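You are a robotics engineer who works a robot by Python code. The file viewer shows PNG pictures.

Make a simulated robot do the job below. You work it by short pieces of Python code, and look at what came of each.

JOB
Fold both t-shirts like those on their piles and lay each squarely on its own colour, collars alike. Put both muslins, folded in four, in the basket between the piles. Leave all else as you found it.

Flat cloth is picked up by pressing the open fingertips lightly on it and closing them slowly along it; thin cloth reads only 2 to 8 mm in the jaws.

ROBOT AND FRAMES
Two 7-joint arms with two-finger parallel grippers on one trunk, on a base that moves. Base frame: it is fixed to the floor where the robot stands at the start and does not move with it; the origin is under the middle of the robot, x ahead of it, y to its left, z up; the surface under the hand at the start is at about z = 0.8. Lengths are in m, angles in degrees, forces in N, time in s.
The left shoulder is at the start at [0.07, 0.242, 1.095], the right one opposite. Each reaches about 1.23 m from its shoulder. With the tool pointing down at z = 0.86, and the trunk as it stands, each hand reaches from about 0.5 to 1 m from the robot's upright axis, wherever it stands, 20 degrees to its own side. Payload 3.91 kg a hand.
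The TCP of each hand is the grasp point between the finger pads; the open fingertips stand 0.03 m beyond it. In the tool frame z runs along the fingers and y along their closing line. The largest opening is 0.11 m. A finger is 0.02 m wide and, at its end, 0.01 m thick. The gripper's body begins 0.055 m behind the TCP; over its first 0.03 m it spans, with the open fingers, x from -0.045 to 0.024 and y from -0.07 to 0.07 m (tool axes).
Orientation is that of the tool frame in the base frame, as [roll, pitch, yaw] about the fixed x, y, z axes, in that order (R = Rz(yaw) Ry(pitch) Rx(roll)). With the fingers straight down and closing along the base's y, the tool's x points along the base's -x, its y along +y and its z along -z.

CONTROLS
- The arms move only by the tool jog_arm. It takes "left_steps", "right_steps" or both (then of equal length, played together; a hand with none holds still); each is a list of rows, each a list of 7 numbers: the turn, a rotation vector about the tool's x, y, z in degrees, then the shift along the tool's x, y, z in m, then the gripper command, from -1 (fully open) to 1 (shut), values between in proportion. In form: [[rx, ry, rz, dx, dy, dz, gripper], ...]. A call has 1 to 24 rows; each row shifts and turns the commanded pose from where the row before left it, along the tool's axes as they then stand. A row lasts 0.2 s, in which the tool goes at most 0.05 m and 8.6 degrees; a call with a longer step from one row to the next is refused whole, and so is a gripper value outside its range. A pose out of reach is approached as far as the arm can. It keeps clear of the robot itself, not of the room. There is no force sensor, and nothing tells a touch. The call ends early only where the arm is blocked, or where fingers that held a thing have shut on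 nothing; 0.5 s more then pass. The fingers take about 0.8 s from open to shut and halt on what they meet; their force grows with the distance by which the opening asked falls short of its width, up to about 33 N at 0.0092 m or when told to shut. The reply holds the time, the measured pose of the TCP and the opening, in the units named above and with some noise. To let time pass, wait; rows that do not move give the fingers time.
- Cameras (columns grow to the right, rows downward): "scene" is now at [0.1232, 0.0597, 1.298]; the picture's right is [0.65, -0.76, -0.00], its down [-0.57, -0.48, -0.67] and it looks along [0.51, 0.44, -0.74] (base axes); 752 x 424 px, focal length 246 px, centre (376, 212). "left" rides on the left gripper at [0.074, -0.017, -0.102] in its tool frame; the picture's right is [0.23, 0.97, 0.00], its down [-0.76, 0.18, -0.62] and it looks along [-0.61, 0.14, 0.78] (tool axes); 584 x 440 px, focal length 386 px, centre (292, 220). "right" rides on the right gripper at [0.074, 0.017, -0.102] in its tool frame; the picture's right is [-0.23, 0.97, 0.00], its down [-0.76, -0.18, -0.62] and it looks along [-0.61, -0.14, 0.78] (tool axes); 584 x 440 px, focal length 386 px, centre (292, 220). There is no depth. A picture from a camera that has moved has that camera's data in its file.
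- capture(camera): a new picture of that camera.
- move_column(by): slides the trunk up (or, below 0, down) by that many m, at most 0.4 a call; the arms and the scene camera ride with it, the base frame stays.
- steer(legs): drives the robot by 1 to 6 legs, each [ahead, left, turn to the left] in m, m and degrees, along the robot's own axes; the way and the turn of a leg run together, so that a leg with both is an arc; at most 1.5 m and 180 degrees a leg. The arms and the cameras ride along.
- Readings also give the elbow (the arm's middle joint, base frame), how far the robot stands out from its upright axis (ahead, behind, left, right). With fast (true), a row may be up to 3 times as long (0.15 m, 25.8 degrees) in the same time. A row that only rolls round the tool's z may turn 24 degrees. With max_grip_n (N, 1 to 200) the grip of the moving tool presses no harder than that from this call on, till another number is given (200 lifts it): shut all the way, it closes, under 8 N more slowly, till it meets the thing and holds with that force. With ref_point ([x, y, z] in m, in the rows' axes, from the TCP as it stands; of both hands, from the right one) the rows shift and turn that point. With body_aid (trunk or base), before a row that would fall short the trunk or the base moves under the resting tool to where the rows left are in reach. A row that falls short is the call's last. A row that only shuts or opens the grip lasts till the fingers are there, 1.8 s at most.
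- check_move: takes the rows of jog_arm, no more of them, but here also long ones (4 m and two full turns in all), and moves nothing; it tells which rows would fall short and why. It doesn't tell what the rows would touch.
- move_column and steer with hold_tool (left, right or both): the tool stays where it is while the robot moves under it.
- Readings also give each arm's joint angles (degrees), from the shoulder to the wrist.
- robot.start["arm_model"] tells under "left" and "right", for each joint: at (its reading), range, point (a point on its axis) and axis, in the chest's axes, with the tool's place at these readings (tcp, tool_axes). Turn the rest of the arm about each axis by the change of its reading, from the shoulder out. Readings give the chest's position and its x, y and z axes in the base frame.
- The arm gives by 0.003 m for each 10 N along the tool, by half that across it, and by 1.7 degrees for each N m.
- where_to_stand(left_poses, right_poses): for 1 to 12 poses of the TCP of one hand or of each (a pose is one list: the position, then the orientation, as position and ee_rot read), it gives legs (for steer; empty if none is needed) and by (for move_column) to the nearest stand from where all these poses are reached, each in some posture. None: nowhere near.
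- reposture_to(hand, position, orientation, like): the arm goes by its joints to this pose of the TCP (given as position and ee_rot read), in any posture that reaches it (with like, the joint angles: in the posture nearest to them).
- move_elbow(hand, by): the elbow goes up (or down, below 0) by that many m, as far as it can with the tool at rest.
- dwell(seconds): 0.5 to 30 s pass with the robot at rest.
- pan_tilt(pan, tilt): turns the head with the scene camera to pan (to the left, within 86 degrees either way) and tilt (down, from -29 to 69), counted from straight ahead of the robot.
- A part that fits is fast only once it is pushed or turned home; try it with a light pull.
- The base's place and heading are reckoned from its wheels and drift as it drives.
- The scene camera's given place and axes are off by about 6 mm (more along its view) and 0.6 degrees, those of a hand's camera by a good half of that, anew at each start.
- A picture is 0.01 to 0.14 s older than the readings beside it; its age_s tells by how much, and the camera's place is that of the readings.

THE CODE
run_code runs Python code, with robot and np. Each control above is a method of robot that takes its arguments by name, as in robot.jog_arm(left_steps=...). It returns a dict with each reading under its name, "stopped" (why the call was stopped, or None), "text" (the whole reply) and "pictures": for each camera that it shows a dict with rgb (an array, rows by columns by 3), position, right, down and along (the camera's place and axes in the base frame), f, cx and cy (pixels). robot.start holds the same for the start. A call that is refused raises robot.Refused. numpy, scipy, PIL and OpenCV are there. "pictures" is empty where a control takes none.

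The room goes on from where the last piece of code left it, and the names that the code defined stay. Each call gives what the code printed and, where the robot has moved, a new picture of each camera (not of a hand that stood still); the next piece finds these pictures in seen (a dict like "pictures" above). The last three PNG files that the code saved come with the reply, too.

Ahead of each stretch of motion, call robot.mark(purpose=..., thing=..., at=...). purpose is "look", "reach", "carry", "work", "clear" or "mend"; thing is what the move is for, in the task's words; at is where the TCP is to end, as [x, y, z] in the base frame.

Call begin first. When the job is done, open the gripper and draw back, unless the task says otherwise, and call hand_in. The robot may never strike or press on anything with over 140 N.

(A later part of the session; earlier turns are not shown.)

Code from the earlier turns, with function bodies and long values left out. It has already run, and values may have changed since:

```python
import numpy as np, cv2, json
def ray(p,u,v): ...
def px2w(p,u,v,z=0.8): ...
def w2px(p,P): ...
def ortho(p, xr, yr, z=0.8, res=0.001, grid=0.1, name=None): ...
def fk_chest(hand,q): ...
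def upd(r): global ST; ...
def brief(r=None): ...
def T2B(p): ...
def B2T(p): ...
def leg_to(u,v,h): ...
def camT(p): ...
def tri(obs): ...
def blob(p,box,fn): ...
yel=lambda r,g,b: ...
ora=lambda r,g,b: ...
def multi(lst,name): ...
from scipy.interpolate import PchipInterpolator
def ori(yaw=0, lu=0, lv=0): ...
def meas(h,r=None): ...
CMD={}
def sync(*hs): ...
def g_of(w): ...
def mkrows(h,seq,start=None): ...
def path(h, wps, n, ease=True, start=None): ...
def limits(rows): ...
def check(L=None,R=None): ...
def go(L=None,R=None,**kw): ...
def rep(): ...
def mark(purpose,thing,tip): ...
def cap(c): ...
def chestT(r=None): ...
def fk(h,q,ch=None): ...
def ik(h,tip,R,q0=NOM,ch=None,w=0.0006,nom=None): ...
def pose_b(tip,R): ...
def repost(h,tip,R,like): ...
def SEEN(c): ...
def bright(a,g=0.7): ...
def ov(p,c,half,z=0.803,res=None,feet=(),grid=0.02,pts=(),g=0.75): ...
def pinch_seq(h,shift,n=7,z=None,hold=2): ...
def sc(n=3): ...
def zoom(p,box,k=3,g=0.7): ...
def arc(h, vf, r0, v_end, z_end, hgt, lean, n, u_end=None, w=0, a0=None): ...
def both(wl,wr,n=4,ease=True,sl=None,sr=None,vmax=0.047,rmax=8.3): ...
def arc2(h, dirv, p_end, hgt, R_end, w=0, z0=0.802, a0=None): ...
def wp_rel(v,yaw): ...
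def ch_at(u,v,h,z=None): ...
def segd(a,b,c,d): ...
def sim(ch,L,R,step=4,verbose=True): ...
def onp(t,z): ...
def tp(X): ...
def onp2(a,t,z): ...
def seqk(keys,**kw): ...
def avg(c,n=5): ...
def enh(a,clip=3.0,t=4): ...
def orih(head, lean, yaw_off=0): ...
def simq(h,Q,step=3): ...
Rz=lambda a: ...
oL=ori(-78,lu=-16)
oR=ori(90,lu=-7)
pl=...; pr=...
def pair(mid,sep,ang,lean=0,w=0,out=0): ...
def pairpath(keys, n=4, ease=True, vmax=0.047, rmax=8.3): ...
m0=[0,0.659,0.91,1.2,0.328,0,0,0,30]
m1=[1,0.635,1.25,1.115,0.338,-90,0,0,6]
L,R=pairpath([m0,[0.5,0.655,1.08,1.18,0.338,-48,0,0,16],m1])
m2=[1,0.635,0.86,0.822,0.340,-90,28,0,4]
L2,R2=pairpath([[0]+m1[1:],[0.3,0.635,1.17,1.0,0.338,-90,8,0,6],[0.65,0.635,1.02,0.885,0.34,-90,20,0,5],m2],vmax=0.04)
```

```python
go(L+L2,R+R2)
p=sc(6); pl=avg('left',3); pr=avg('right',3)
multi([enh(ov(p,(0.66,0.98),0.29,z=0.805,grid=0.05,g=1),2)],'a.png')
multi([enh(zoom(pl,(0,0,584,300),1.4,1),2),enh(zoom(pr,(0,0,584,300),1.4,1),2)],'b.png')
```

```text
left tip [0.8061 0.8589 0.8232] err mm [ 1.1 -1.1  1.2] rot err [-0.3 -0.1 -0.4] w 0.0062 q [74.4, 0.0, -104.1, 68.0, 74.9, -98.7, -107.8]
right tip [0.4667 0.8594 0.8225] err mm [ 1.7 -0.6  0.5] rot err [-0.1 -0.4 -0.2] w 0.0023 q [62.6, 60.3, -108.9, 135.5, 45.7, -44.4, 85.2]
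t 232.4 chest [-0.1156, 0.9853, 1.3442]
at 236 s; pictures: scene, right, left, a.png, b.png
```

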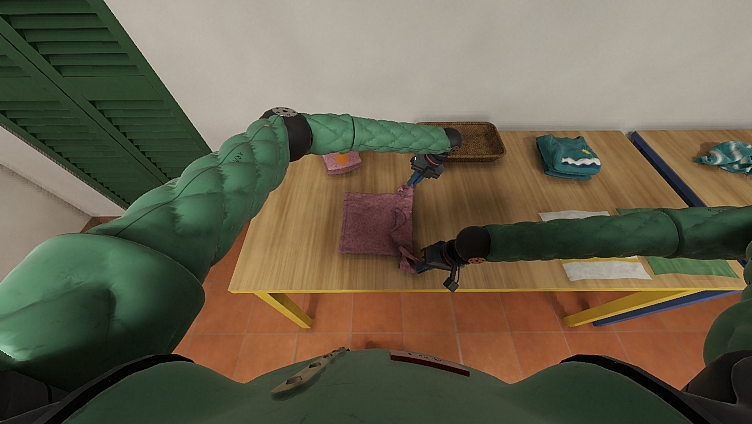

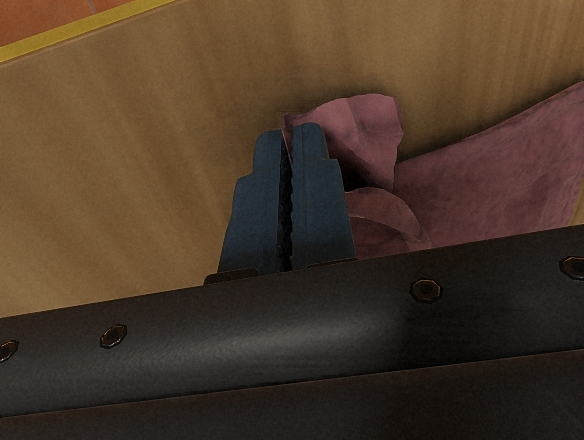

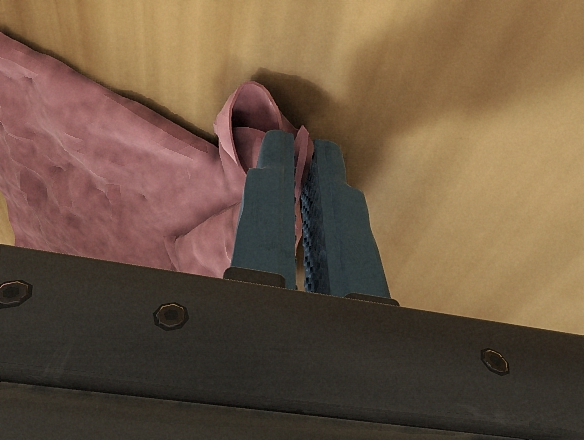

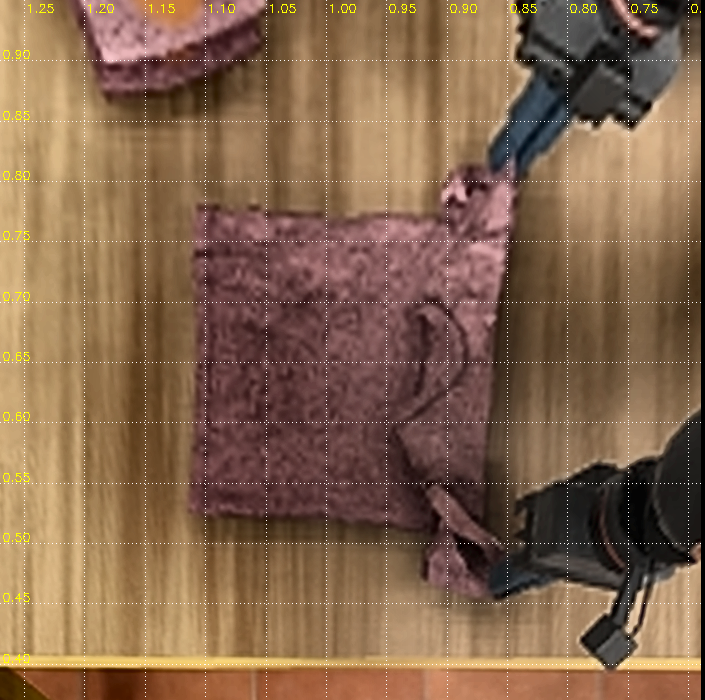

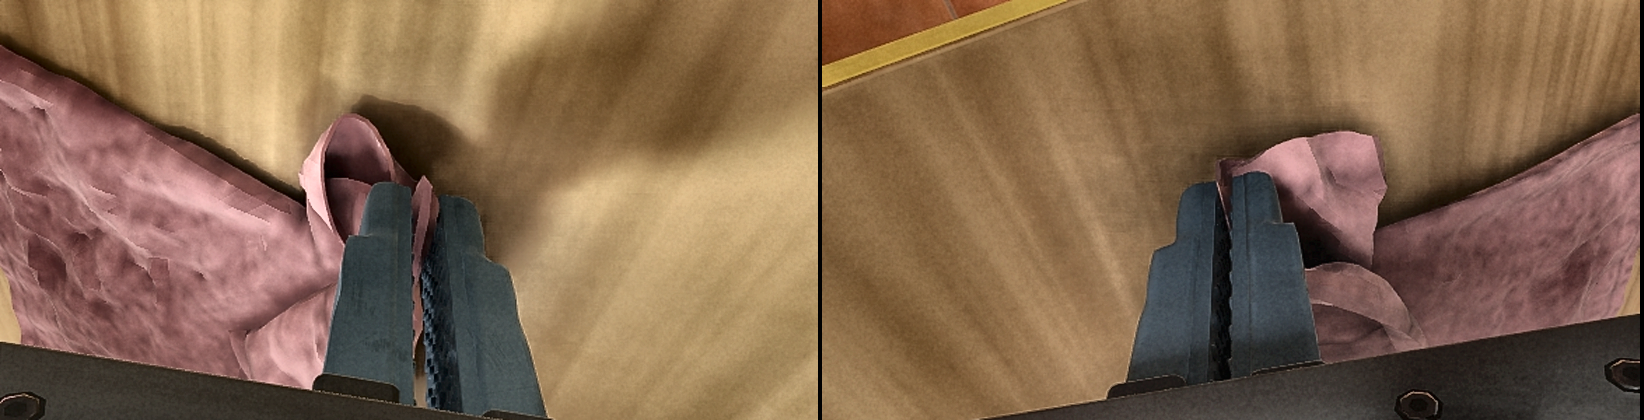

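```python
mark('clear','pink t-shirt: sleeves',[0.81,0.83,0.87])
sync()
m3=[1,0.635,0.825,0.865,0.35,-90,20,0.04,4]
L,R=pairpath([[0]+m2[1:],[0.4,0.635,0.855,0.824,0.34,-90,28,0.03,4],[0.7,0.635,0.835,0.833,0.345,-90,26,0.036,4],m3],n=7,ease=False)
go(L,R)
mark('reach','pink t-shirt: collar and far sleeve',[0.6,0.93,0.81])
L,R=both([(1,[0.845,0.875,0.915],ori(-180),0.06)],[(0.5,[0.52,0.87,0.90],ori(0,lv=-8),0.045),(1,[0.575,0.915,0.90],ori(0),0.045)],n=8)
if check(L,R): go(L,R)
p=sc(4); pl=avg('left',4); pr=avg('right',4); PL4,PR4=pl,pr
multi([enh(ov(pl,(0.77,0.88),0.12,z=0.81,g=1),2),enh(ov(pr,(0.61,0.9),0.12,z=0.81,g=1),2)],'a.png')
multi([enh(zoom(pl,(0,0,584,300),1.5,1),2),enh(zoom(pr,(0,0,584,300),1.5,1),2)],'b.png')
```

```text
left tip [0.8103 0.8251 0.8658] err mm [0.3 0.1 0.8] rot err [ 0.3 -0.1  0.2] w 0.0382 q [75.9, 0.6, -99.8, 70.0, 77.1, -96.3, -107.0]
right tip [0.4599 0.8249 0.8651] err mm [-0.1 -0.1  0.1] rot err [0.2 0.3 0. ] w 0.0386 q [68.1, 63.2, -109.3, 140.3, 50.2, -54.2, 84.7]
t 238.0 chest [-0.1159, 0.986, 1.3443]
left 8 rows, max step [0.016 3.812]
right 8 rows, max step [0.03  4.728]
every row is in reach
left tip [0.8443 0.8747 0.9154] err mm [-0.7 -0.3  0.4] rot err [0.2 0.1 0.1] w 0.0597 q [75.8, 14.0, -91.9, 82.6, 76.4, -83.0, -109.8]
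right tip [0.5753 0.9144 0.8995] err mm [ 0.3 -0.6 -0.5] rot err [ 0.3  0.3 -0. ] w 0.0449 q [79.1, 39.6, -106.4, 126.9, 68.5, -76.7, 90.6]
t 240.1 chest [-0.1142, 0.9881, 1.3446]
at 240 s; pictures: scene, right, left, a.png, b.png
```

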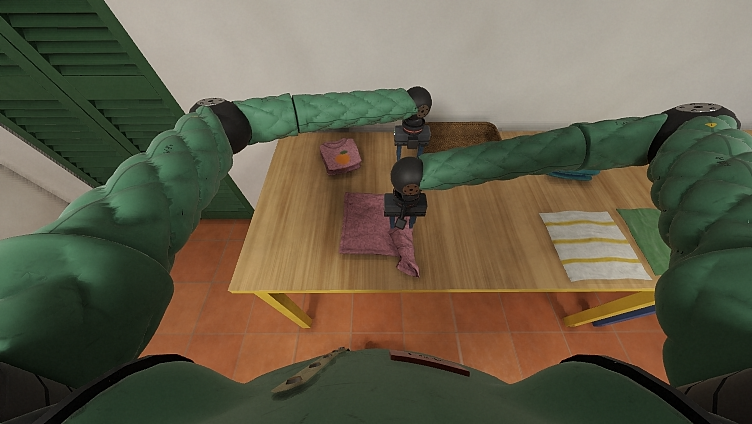

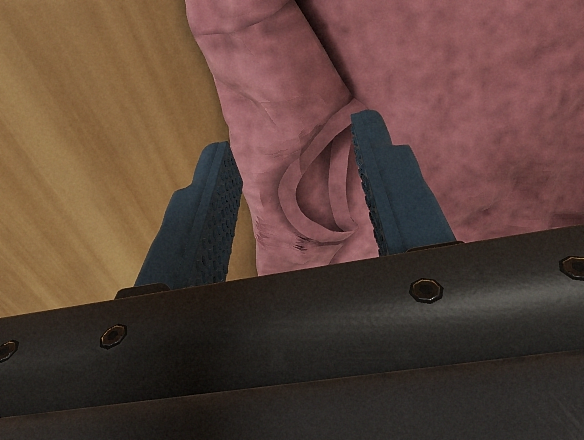

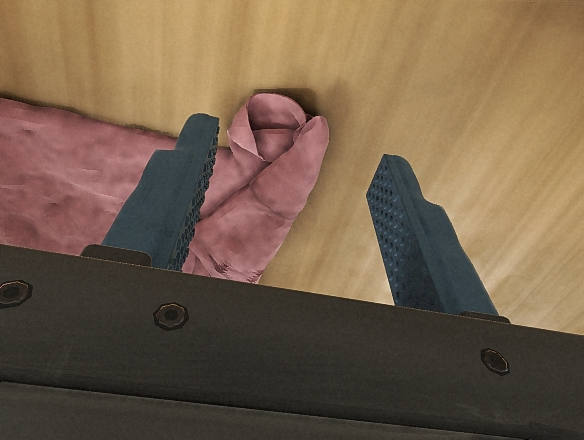

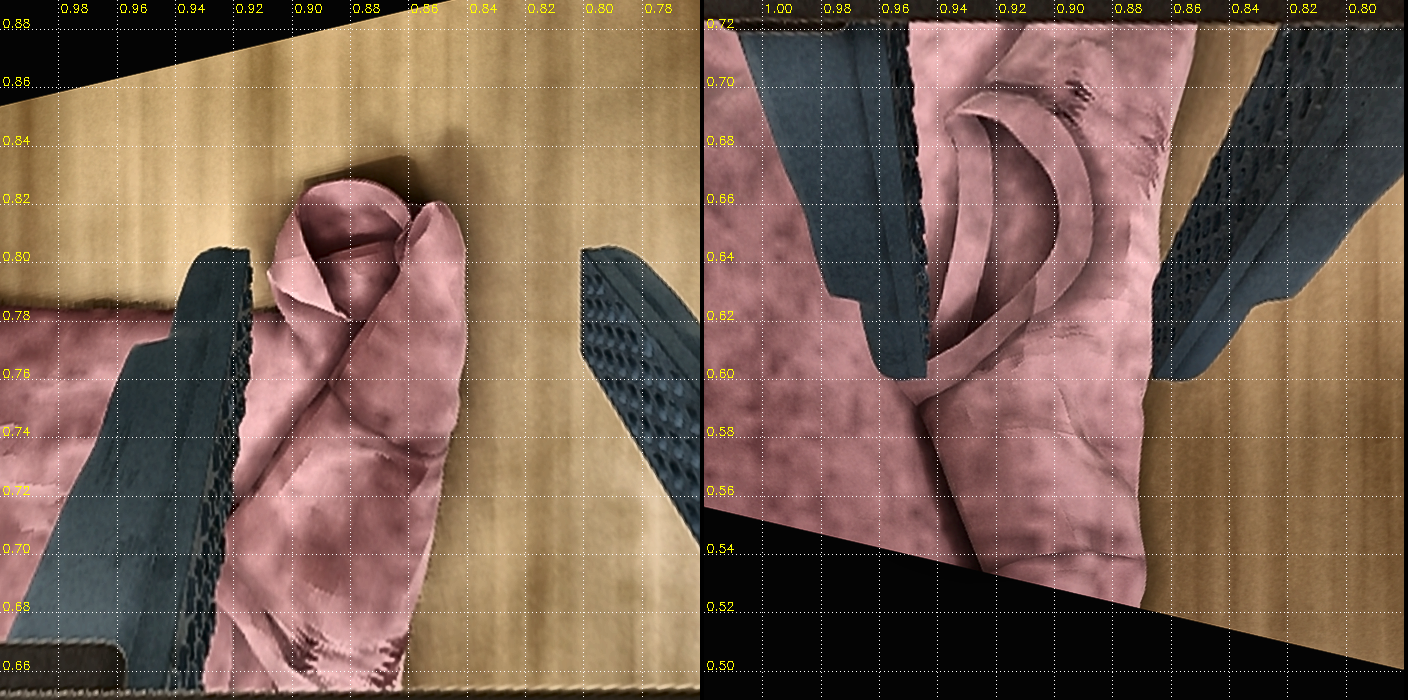

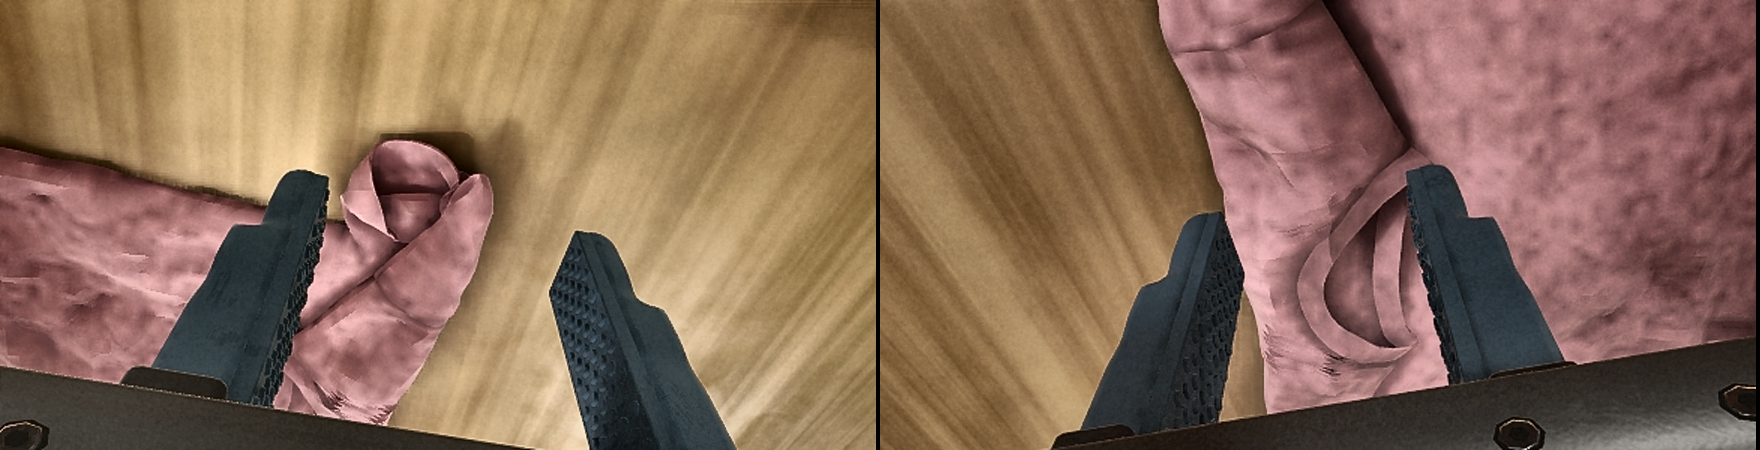

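```python
sync()
oR=ori(12,lu=-3,lv=14)
L,R=both(None,[(0.55,[0.580,0.929,0.835],oR,0.036),(1,[0.580,0.929,0.8095],oR,0.036)],n=7); go(L,R)
mark('work','pink t-shirt: turn the collar part out flat',[0.59,0.80,0.815])
R=path('right',[(1,[0.583,0.916,0.8085],ori(12,lu=-4,lv=20),0)],7,ease=False); R+=[R[-1]]
R+=path('right',[(1,[0.584,0.895,0.845],ori(10,lv=8),0)],5,start=R[-1])
go(None,R)
pl=avg('left',3); pr=avg('right',3)
multi([enh(zoom(pl,(0,0,584,300),1.5,1),2),enh(zoom(pr,(0,0,584,300),1.5,1),2)],'b.png')
```

```text
left tip [0.8448 0.8751 0.9155] err mm [0.6 0.3 0.1] rot err [0. 0. 0.] w 0.0597 q [75.9, 13.9, -91.9, 82.5, 76.4, -83.0, -109.8]
right tip [0.5798 0.9292 0.8096] err mm [-0.2  0.2  0.1] rot err [-0.1  0.  -0. ] w 0.0359 q [77.2, 28.3, -115.1, 118.6, 61.9, -83.8, 85.6]
t 241.9 chest [-0.1142, 0.9895, 1.3442]
left tip [0.8449 0.8748 0.9152] err mm [ 0.6  0.1 -0.2] rot err [0. 0. 0.] w 0.0597 q [75.8, 14.0, -91.9, 82.4, 76.4, -83.0, -109.9]
right tip [0.584  0.8957 0.8451] err mm [0.  0.7 0.1] rot err [-0.1  0.1 -0.2] w 0.0047 q [79.0, 35.8, -112.5, 122.2, 65.7, -79.5, 82.0]
t 244.9 chest [-0.1141, 0.9884, 1.3451]
at 245 s; pictures: scene, right, b.png
```

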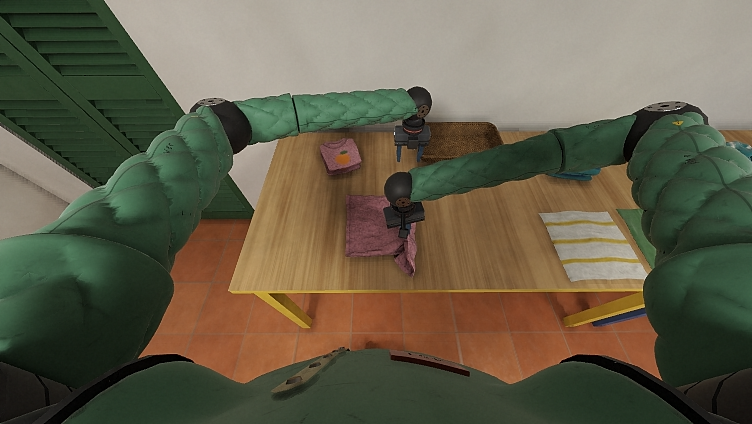

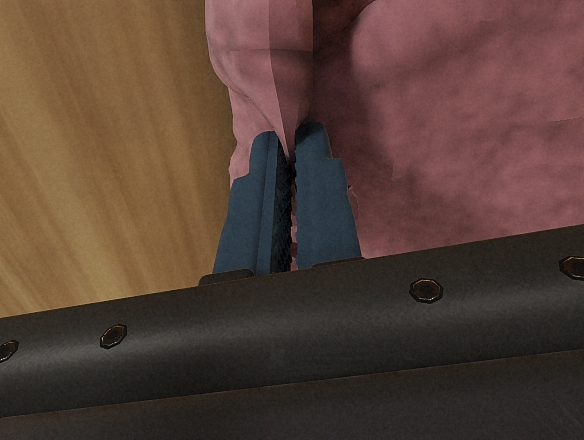

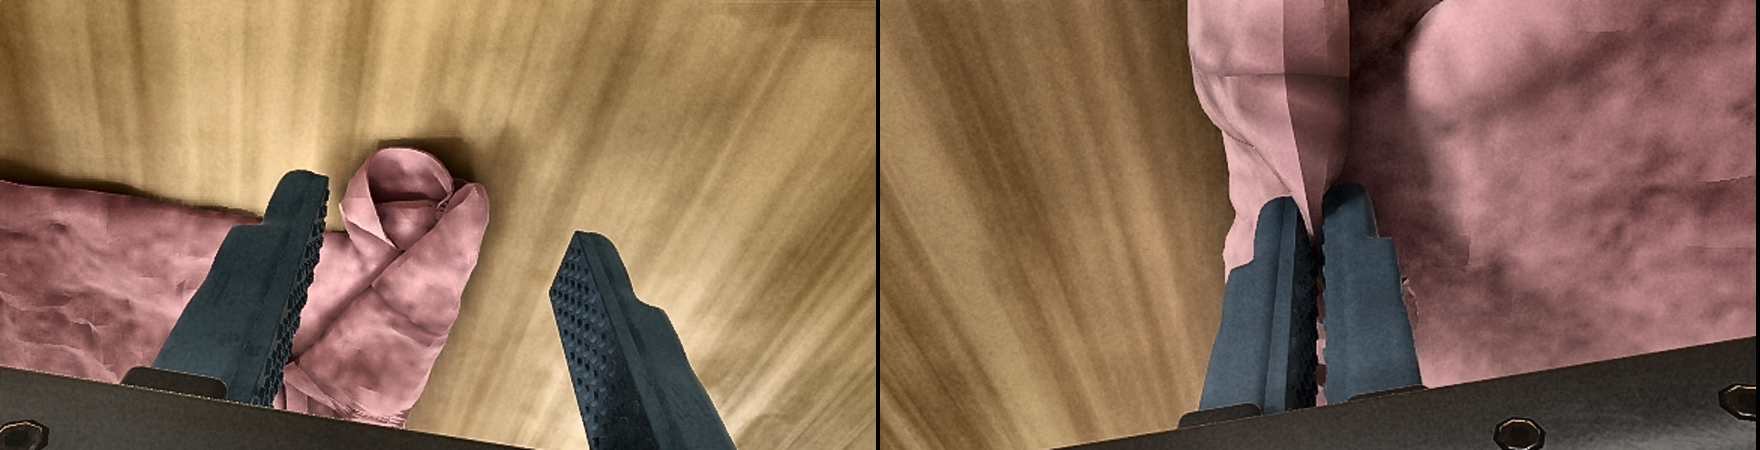

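```python
mark('mend','pink t-shirt: free the back layer from the pinch',[0.584,0.893,0.843])
R=path('right',[(1,[0.584,0.893,0.843],ori(10,lv=8),0.03)],3,ease=False); R+=[R[-1]]*2
go(None,R)
pl=avg('left',3); pr=avg('right',3); p=sc(4)
multi([enh(zoom(p,(325,170,445,290),6,0.9),2),enh(zoom(pr,(120,0,520,300),2.4,1),2)],'b.png')
```

```text
left tip [0.8449 0.8747 0.9153] err mm [ 0.6 -0.  -0.1] rot err [0. 0. 0.] w 0.0597 q [75.8, 14.0, -91.9, 82.4, 76.4, -83.0, -109.9]
right tip [0.5839 0.8935 0.8432] err mm [-0.1  0.5  0.2] rot err [-0.   0.1 -0.2] w 0.0296 q [78.9, 36.1, -112.5, 122.1, 65.6, -79.2, 81.7]
t 246.4 chest [-0.1141, 0.9886, 1.3451]
at 246 s; pictures: scene, right, b.png
```

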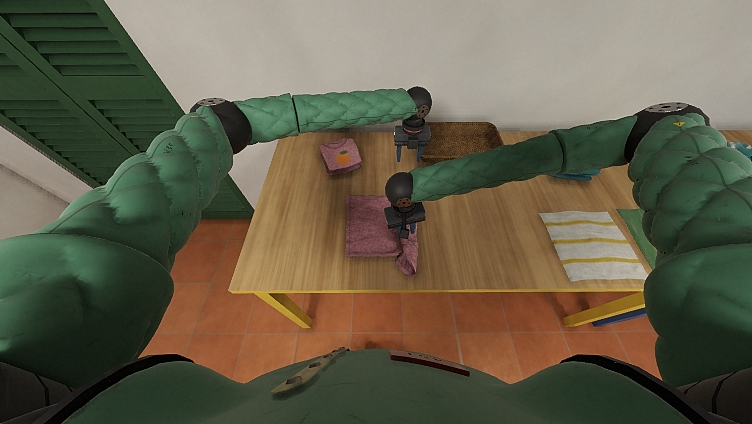

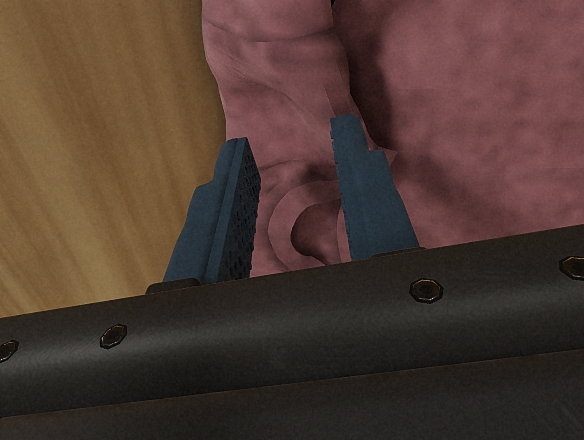

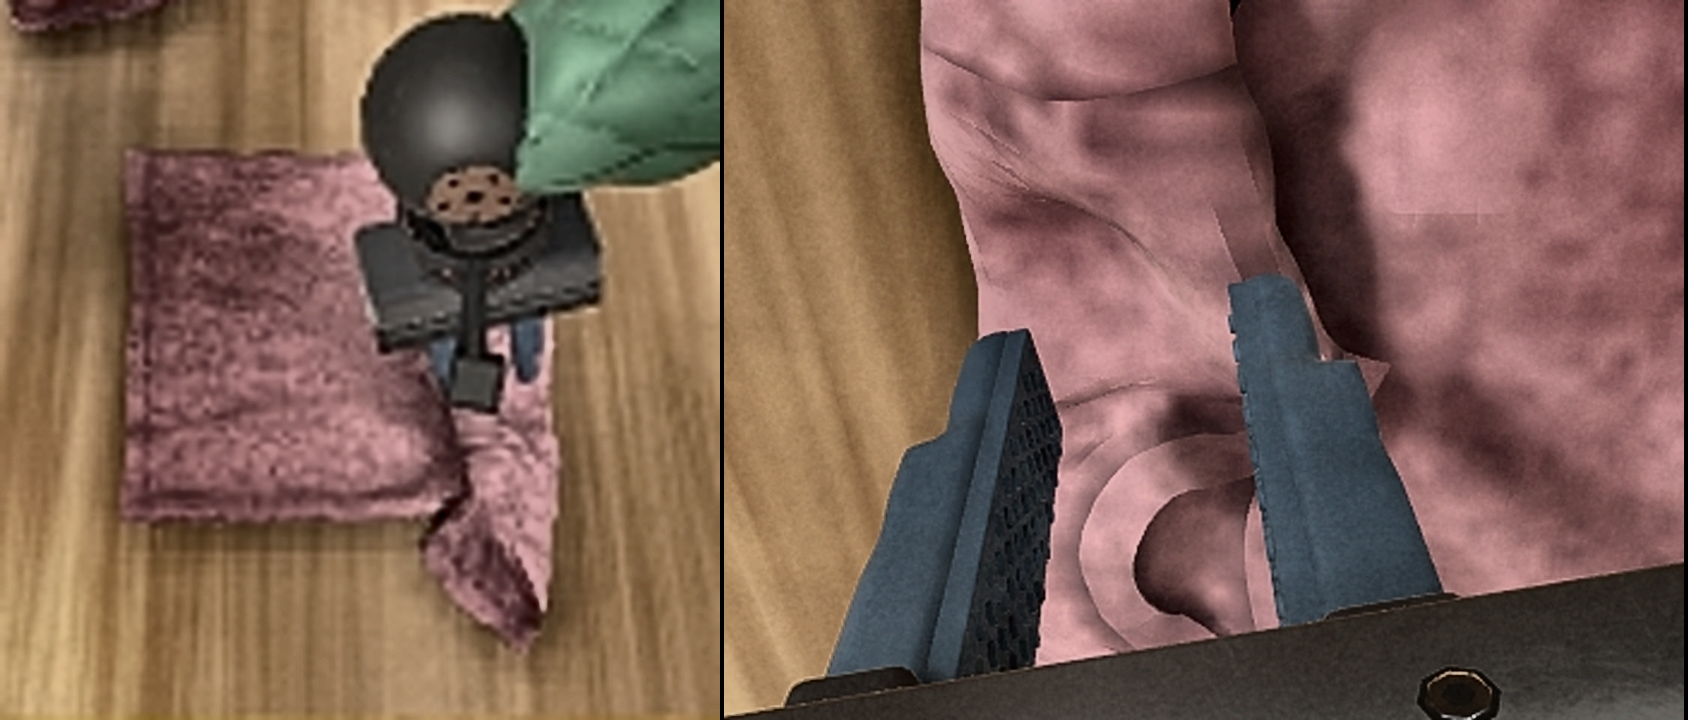

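```python
print(px2w(pr,397,151,0.815),px2w(pr,225,120,0.81),px2w(pr,291,243,0.815))
sync()
mark('work','pink t-shirt: stroke the collar part out flat',[0.645,0.76,0.804])
L,R=both([(1,[0.65,1.035,0.86],ori(-90,lv=12),0.11)],[(0.35,[0.60,0.885,0.875],ori(38,lv=0),0.06),(1,[0.642,0.893,0.865],ori(90,lv=-12),0.11)],n=8)
if check(L,R): go(L,R)
pl=avg('left',3); pr=avg('right',3)
multi([enh(ov(pl,(0.65,0.94),0.17,z=0.81,g=1,feet=[(*CMD['left'],0.11)]),2),enh(ov(pr,(0.65,0.9),0.13,z=0.812,g=1,feet=[(*CMD['right'],0.11)]),2)],'a.png')
```

```text
[0.5931 0.9357 0.815 ] [0.5812 0.857  0.81  ] [0.6514 0.8846 0.815 ]
left 17 rows, max step [0.024 8.238]
right 17 rows, max step [0.007 7.458]
every row is in reach
left tip [0.6496 1.0353 0.8603] err mm [-0.4  0.3  0.3] rot err [ 0.1 -0.2  0.4] w 0.1096 q [58.7, 40.4, -84.3, 116.7, 64.3, -75.6, -13.6]
right tip [0.6424 0.8935 0.8653] err mm [0.4 0.5 0.3] rot err [-0.3 -0.3  0. ] w 0.1096 q [85.5, 42.6, -116.2, 119.1, 73.2, -54.9, -10.3]
t 250.3 chest [-0.1165, 0.9902, 1.3444]
at 250 s; pictures: scene, right, left, a.png
```

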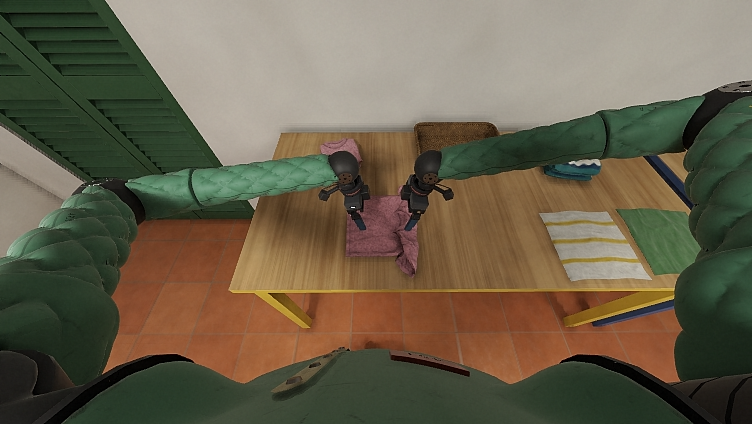

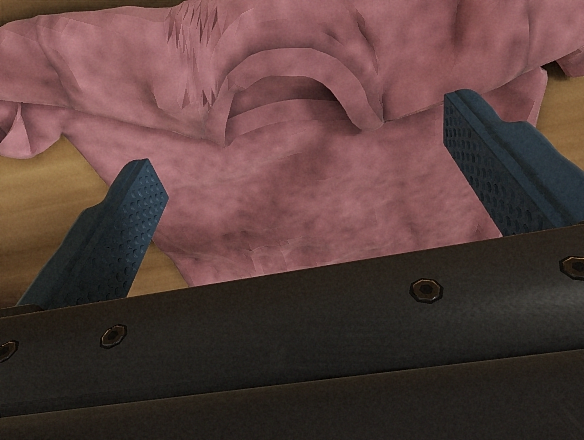

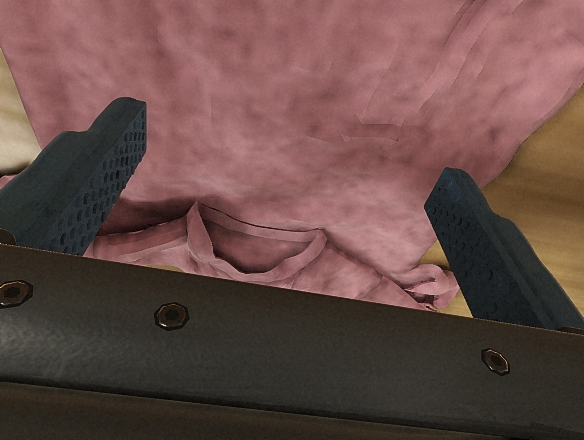

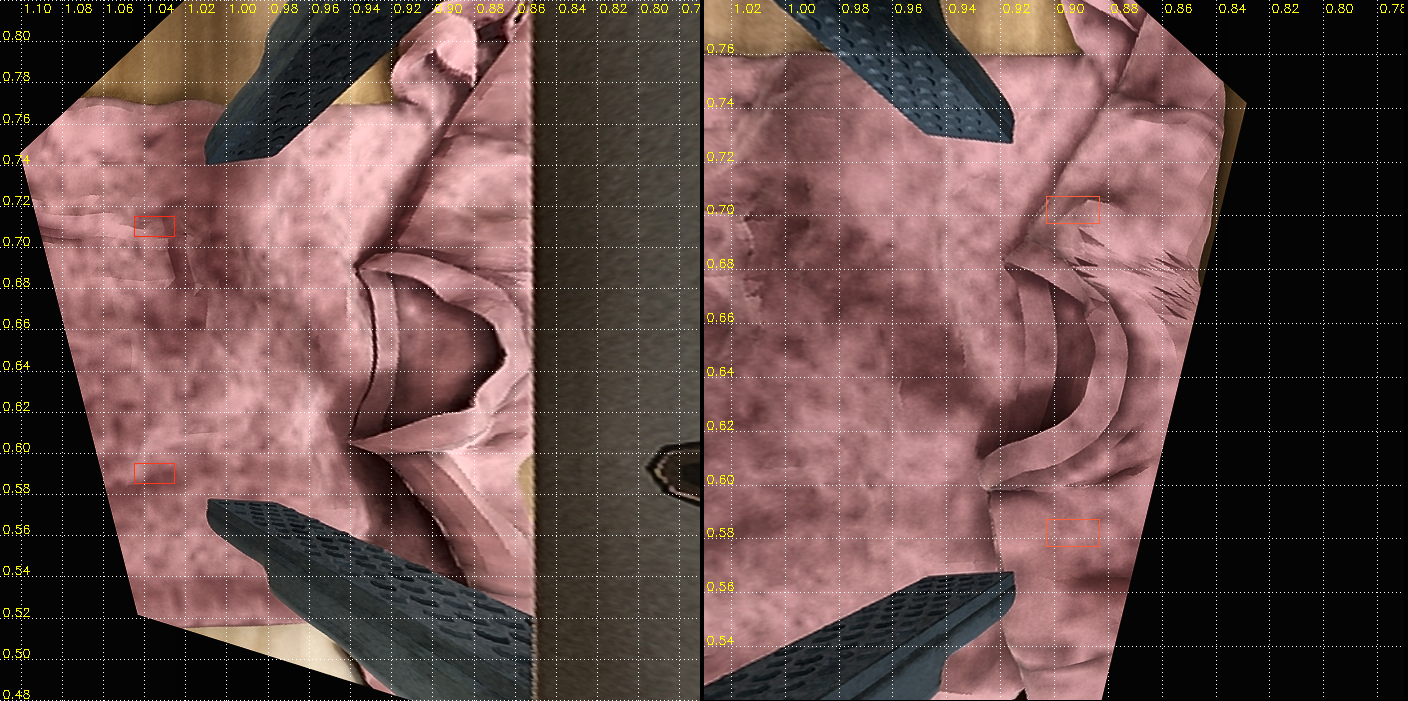

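```python
sync()
oL=ori(-90,lv=10); oR=ori(87,lv=-10)
L,R=both([(0.6,[0.65,1.035,0.815],oL,0.11),(1,[0.65,1.035,0.8035],oL,0.11)],[(0.6,[0.643,0.899,0.83],oR,0.106),(1,[0.643,0.899,0.8078],oR,0.106)],n=6); go(L,R)
R=path('right',[(0.5,[0.642,0.835,0.8072],oR,0.106),(1,[0.641,0.765,0.8055],oR,0.106)],12)
go(None,R)
pl=avg('left',3); pr=avg('right',3); p=sc(4)
multi([enh(zoom(p,(325,165,465,290),6,0.9),2),enh(zoom(pr,(0,0,584,300),1.6,1),2)],'b.png')
```

```text
left tip [0.6497 1.035  0.8041] err mm [-0.3 -0.   0.6] rot err [ 0.2 -0.  -0.2] w 0.1096 q [56.8, 38.7, -87.3, 112.7, 61.1, -73.9, -14.9]
right tip [0.6428 0.8992 0.808 ] err mm [-0.2  0.2  0.2] rot err [0.  0.1 0.2] w 0.1057 q [81.7, 39.6, -117.8, 115.0, 69.7, -53.7, -6.2]
t 251.9 chest [-0.1165, 0.9901, 1.3447]
left tip [0.6498 1.0344 0.8042] err mm [-0.2 -0.6  0.7] rot err [ 0.3 -0.  -0.2] w 0.1096 q [56.8, 38.7, -87.3, 112.7, 61.2, -73.9, -14.9]
right tip [0.6406 0.7647 0.8049] err mm [-0.4 -0.3 -0.6] rot err [0.  0.1 0.2] w 0.1057 q [84.0, 52.6, -121.3, 116.2, 72.5, -50.7, -19.5]
t 254.9 chest [-0.1169, 0.9888, 1.344]
at 255 s; pictures: scene, right, left, b.png
```

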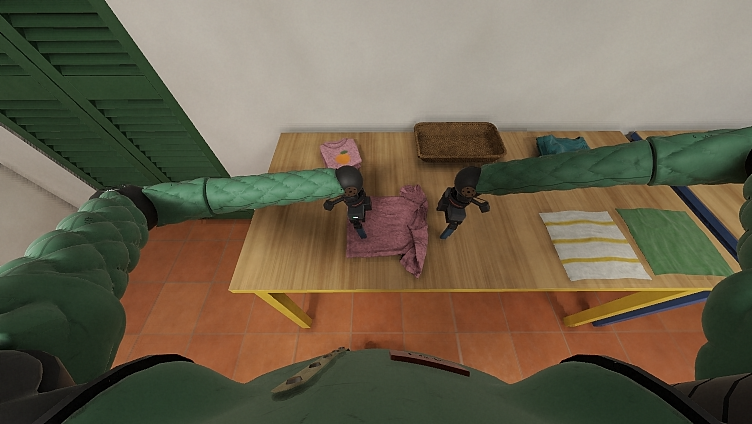

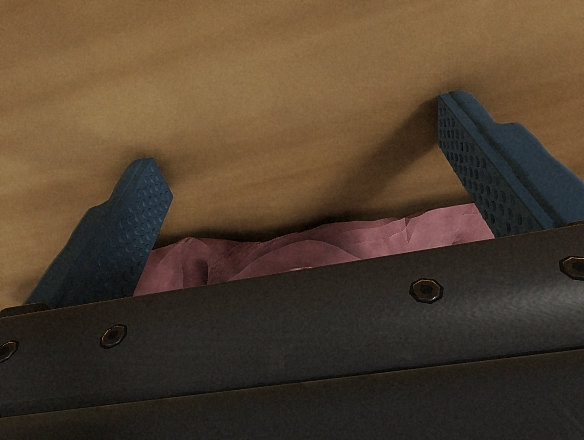

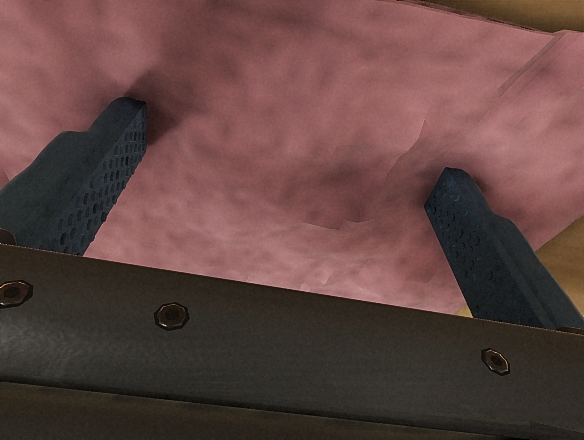

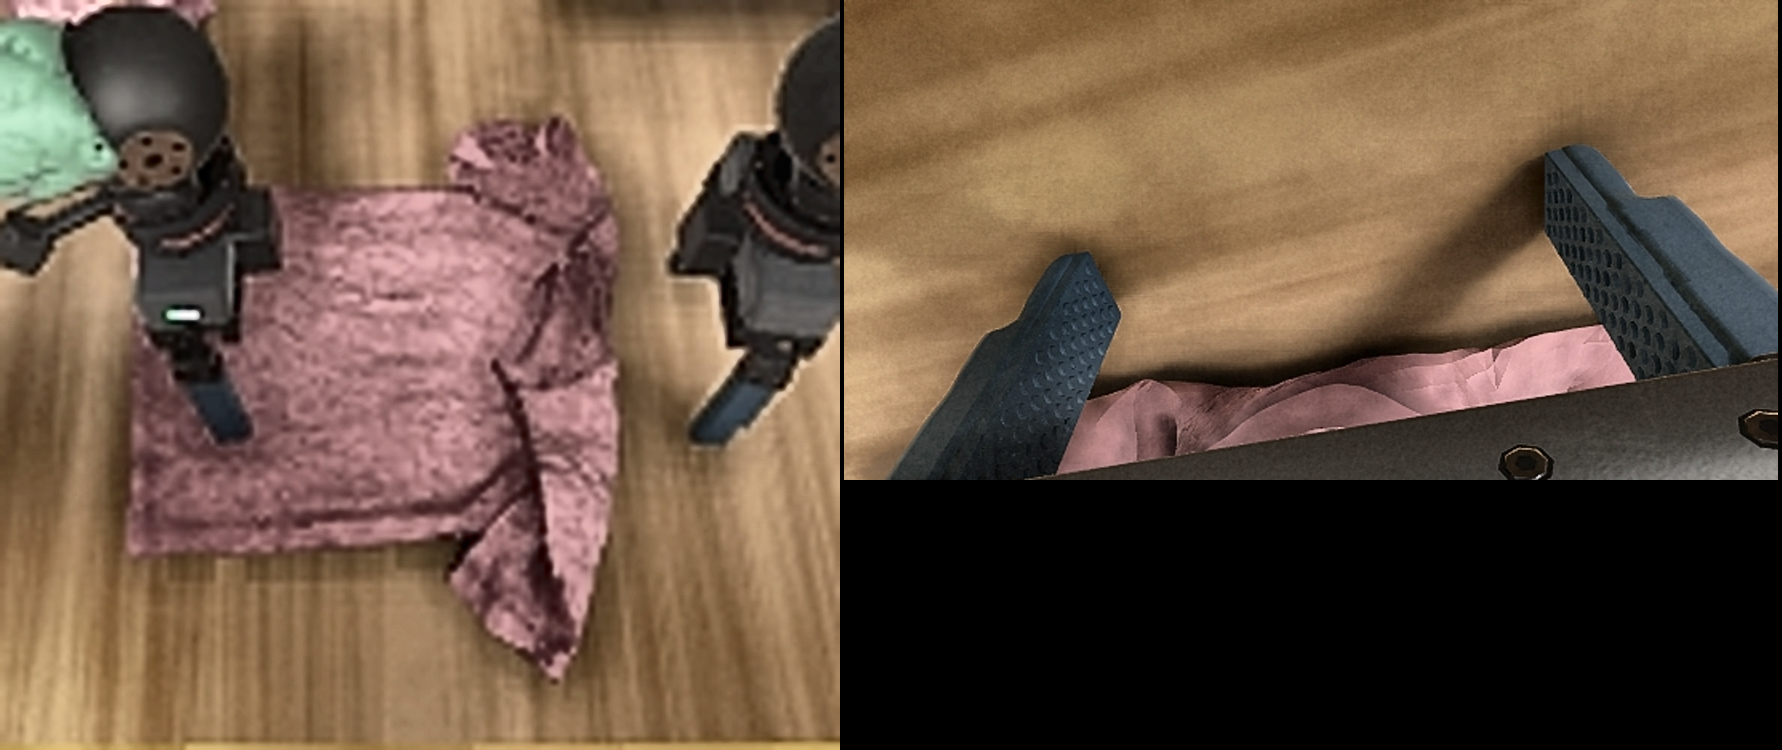

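```python
PR5=pr
L,R=both(None,[(0.4,[0.641,0.785,0.865],ori(87,lv=-8),0.106),(1,[0.642,0.875,0.875],ori(87,lv=-4),0.106)],n=8)
if check(L,R): go(L,R)
pr=avg('right',4); PR6=pr
multi([enh(ov(pr,(0.65,0.87),0.13,z=0.815,g=1,feet=[(*CMD['right'],0.106)]),2),enh(zoom(pr,(0,0,584,300),1.6,1),2)],'a.png')
```

```text
right 8 rows, max step [0.026 1.246]
every row is in reach
left tip [0.6499 1.0346 0.8041] err mm [-0.1 -0.4  0.6] rot err [ 0.2  0.1 -0.2] w 0.1096 q [56.8, 38.6, -87.3, 112.7, 61.1, -73.9, -14.9]
right tip [0.6414 0.8758 0.8744] err mm [-0.6  0.8 -0.6] rot err [0.2 0.3 0. ] w 0.1057 q [88.2, 41.1, -117.8, 119.6, 73.8, -61.6, -5.4]
t 256.9 chest [-0.1162, 0.9903, 1.3443]
at 257 s; pictures: scene, right, a.png
```

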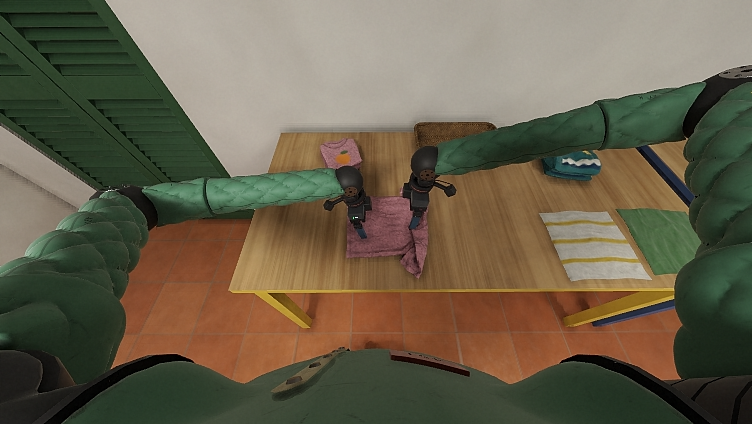

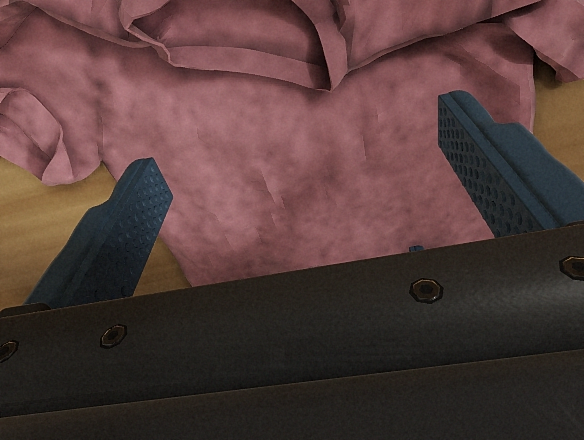

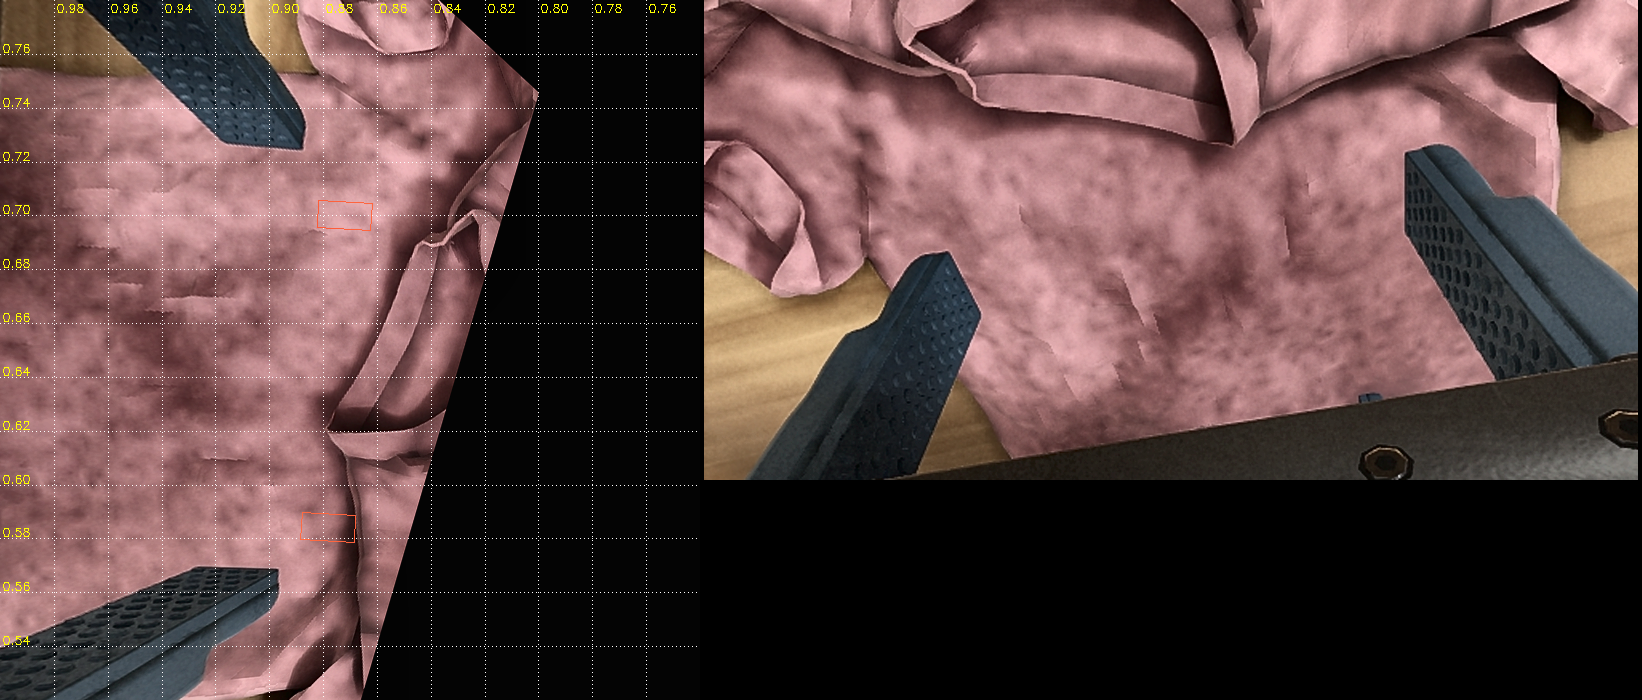

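```python
sync('right')
L,R=both(None,[(0.5,[0.653,0.892,0.84],ori(82,lv=6),0.104),(1,[0.653,0.892,0.8085],ori(82,lv=10),0.104)],n=6)
R+=path('right',[(0.45,[0.651,0.825,0.8072],ori(84,lv=4),0.106),(1,[0.648,0.735,0.8055],ori(88,lv=-10),0.11)],14,start=R[-1])
if check(None,R): go(None,R)
pr=avg('right',3); p=sc(4)
multi([enh(zoom(p,(325,165,465,290),6,0.9),2),enh(zoom(pr,(0,0,584,300),1.6,1),2)],'b.png')
```

```text
right 20 rows, max step [0.019 5.525]
every row is in reach
left tip [0.6499 1.0344 0.8042] err mm [-0.1 -0.6  0.7] rot err [ 0.3 -0.  -0.2] w 0.1096 q [56.8, 38.7, -87.3, 112.6, 61.2, -73.9, -15.0]
right tip [0.6487 0.7343 0.8056] err mm [ 0.7 -0.7  0.1] rot err [-0.1 -0.1  0.3] w 0.1088 q [85.4, 54.7, -122.7, 115.2, 74.3, -49.7, -24.5]
t 261.3 chest [-0.1169, 0.9884, 1.3443]
at 261 s; pictures: scene, right, b.png
```

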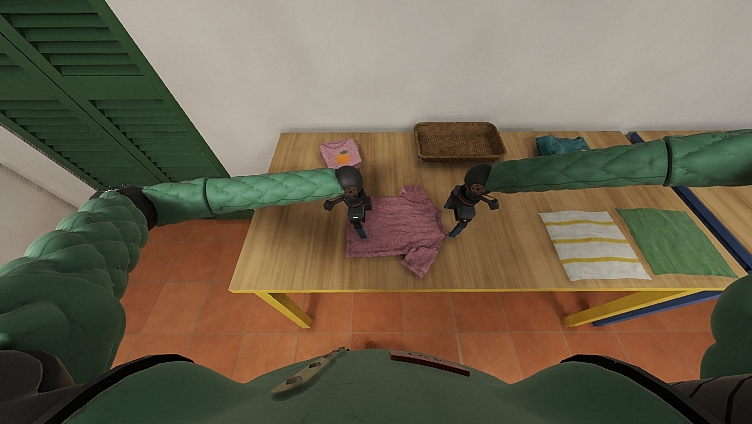

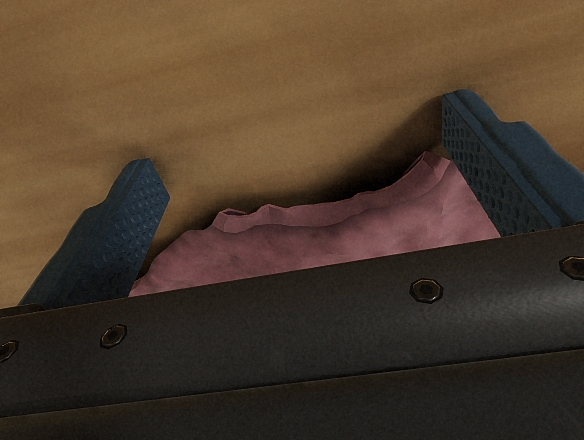

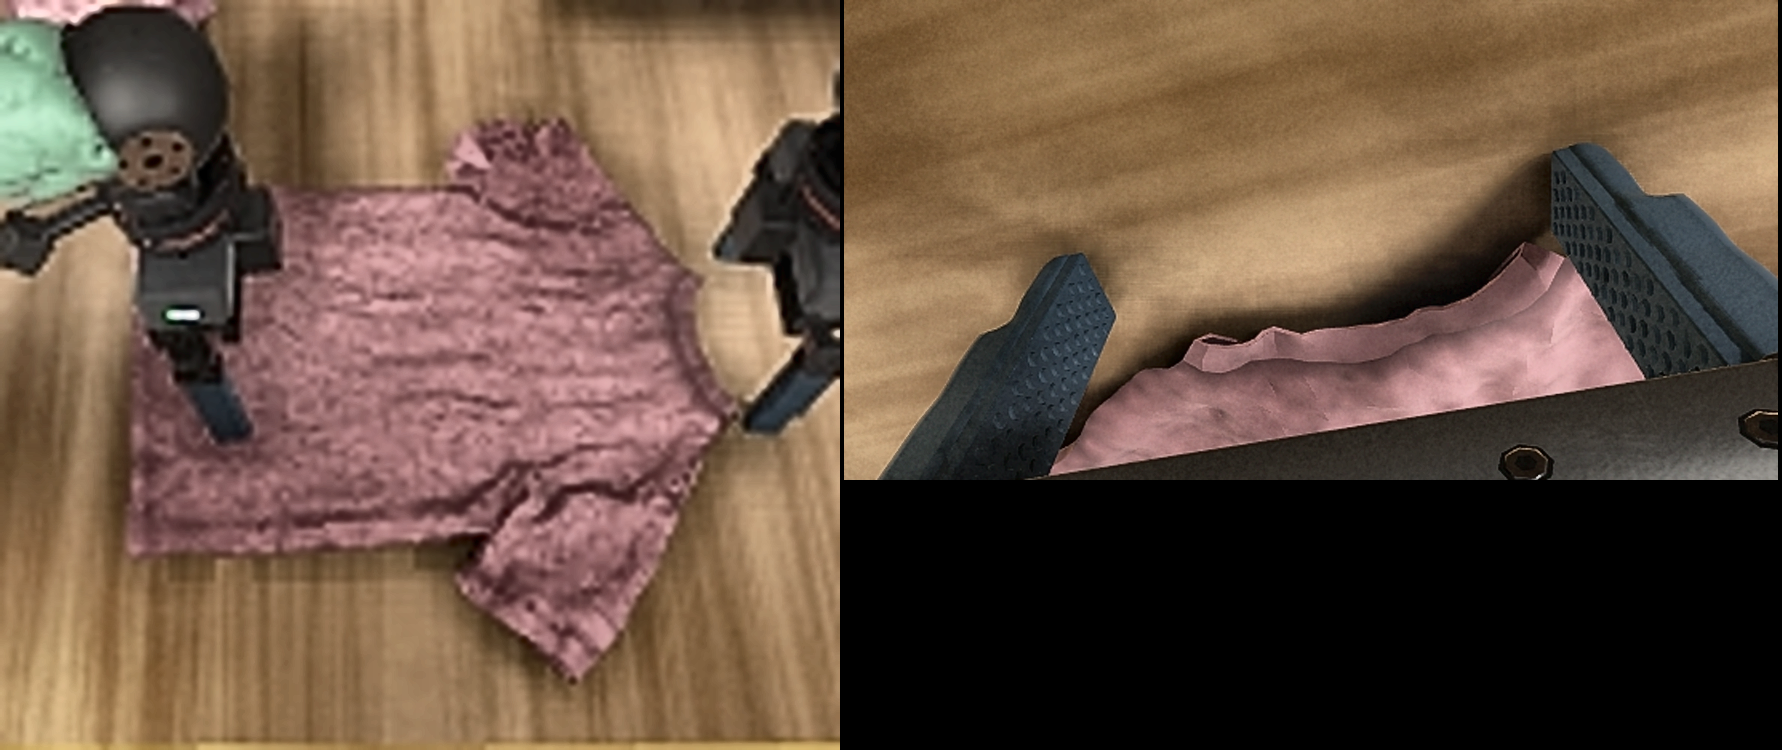

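```python
p=sc(8); PK=p
multi([enh(ov(p,(0.64,0.92),0.24,z=0.804,grid=0.05,g=1,res=0.0005),2)],'a.png')
```

```text
at 261 s; pictures: a.png
```

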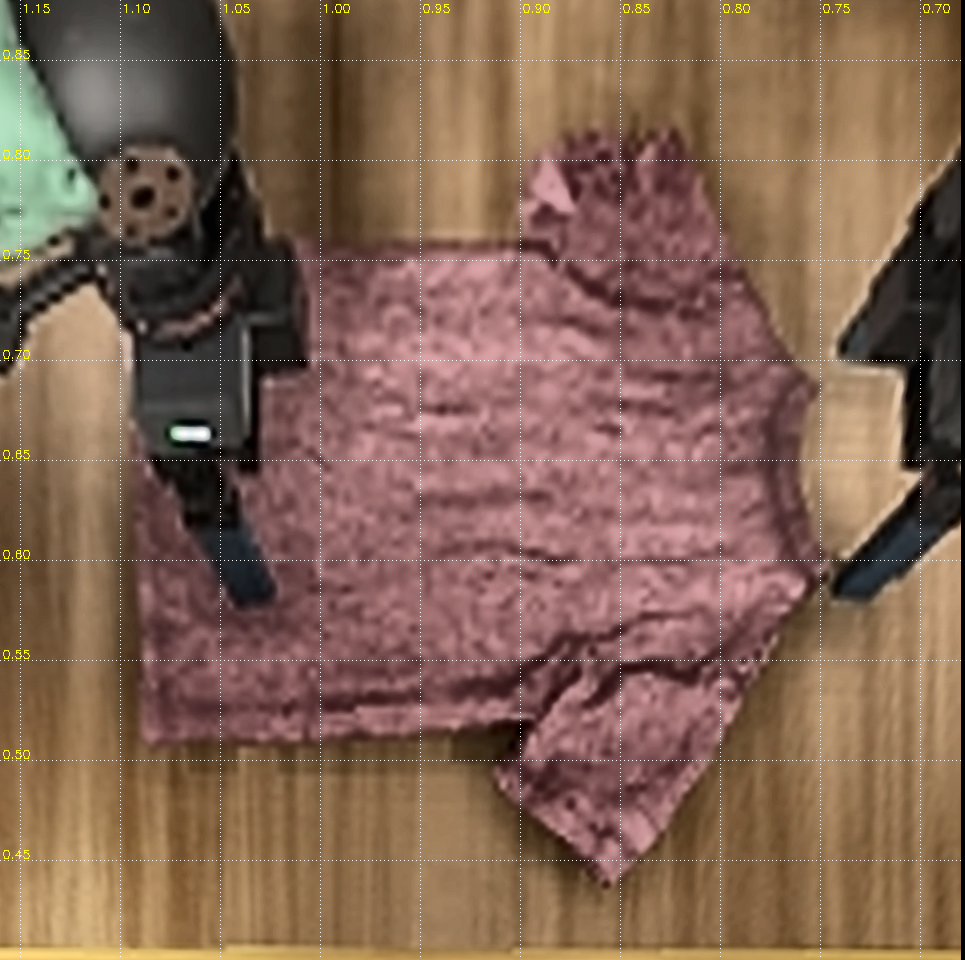

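```python
mark('reach','pink t-shirt: far hem corner and far cuff',[0.755,1.08,0.80])
sync()
L,R=both([(0.35,[0.66,1.04,0.85],ori(-90,lv=8),0.10),(1,[0.754,1.078,0.855],ori(-90,lu=12),0.034)],[(0.35,[0.665,0.735,0.86],ori(88,lv=-8),0.10),(1,[0.805,0.83,0.895],ori(90),0.06)],n=9)
if check(L,R): go(L,R)
pl=avg('left',4); pr=avg('right',4); PR7=pr
multi([enh(ov(pl,(0.74,1.06),0.07,z=0.804,g=1,feet=[(*CMD['left'],0.034)]),2),enh(ov(pr,(0.79,0.85),0.075,z=0.815,g=1),2)],'a.png')
multi([enh(zoom(pr,(150,0,480,260),3.5,1),2)],'b.png')
```

```text
left 9 rows, max step [0.026 3.792]
right 9 rows, max step [0.044 2.169]
every row is in reach
left tip [0.7549 1.0779 0.8531] err mm [ 0.9 -0.1 -1.9] rot err [-0.3 -0.   0.1] w 0.0339 q [65.1, 34.2, -85.5, 97.1, 78.7, -87.9, -26.9]
right tip [0.806  0.8287 0.895 ] err mm [ 1.  -1.3  0. ] rot err [ 0.   0.2 -0.2] w 0.0597 q [92.6, 37.0, -118.0, 100.1, 86.8, -63.4, -26.9]
t 264.2 chest [-0.114, 0.9902, 1.3441]
at 264 s; pictures: scene, right, left, a.png, b.png
```

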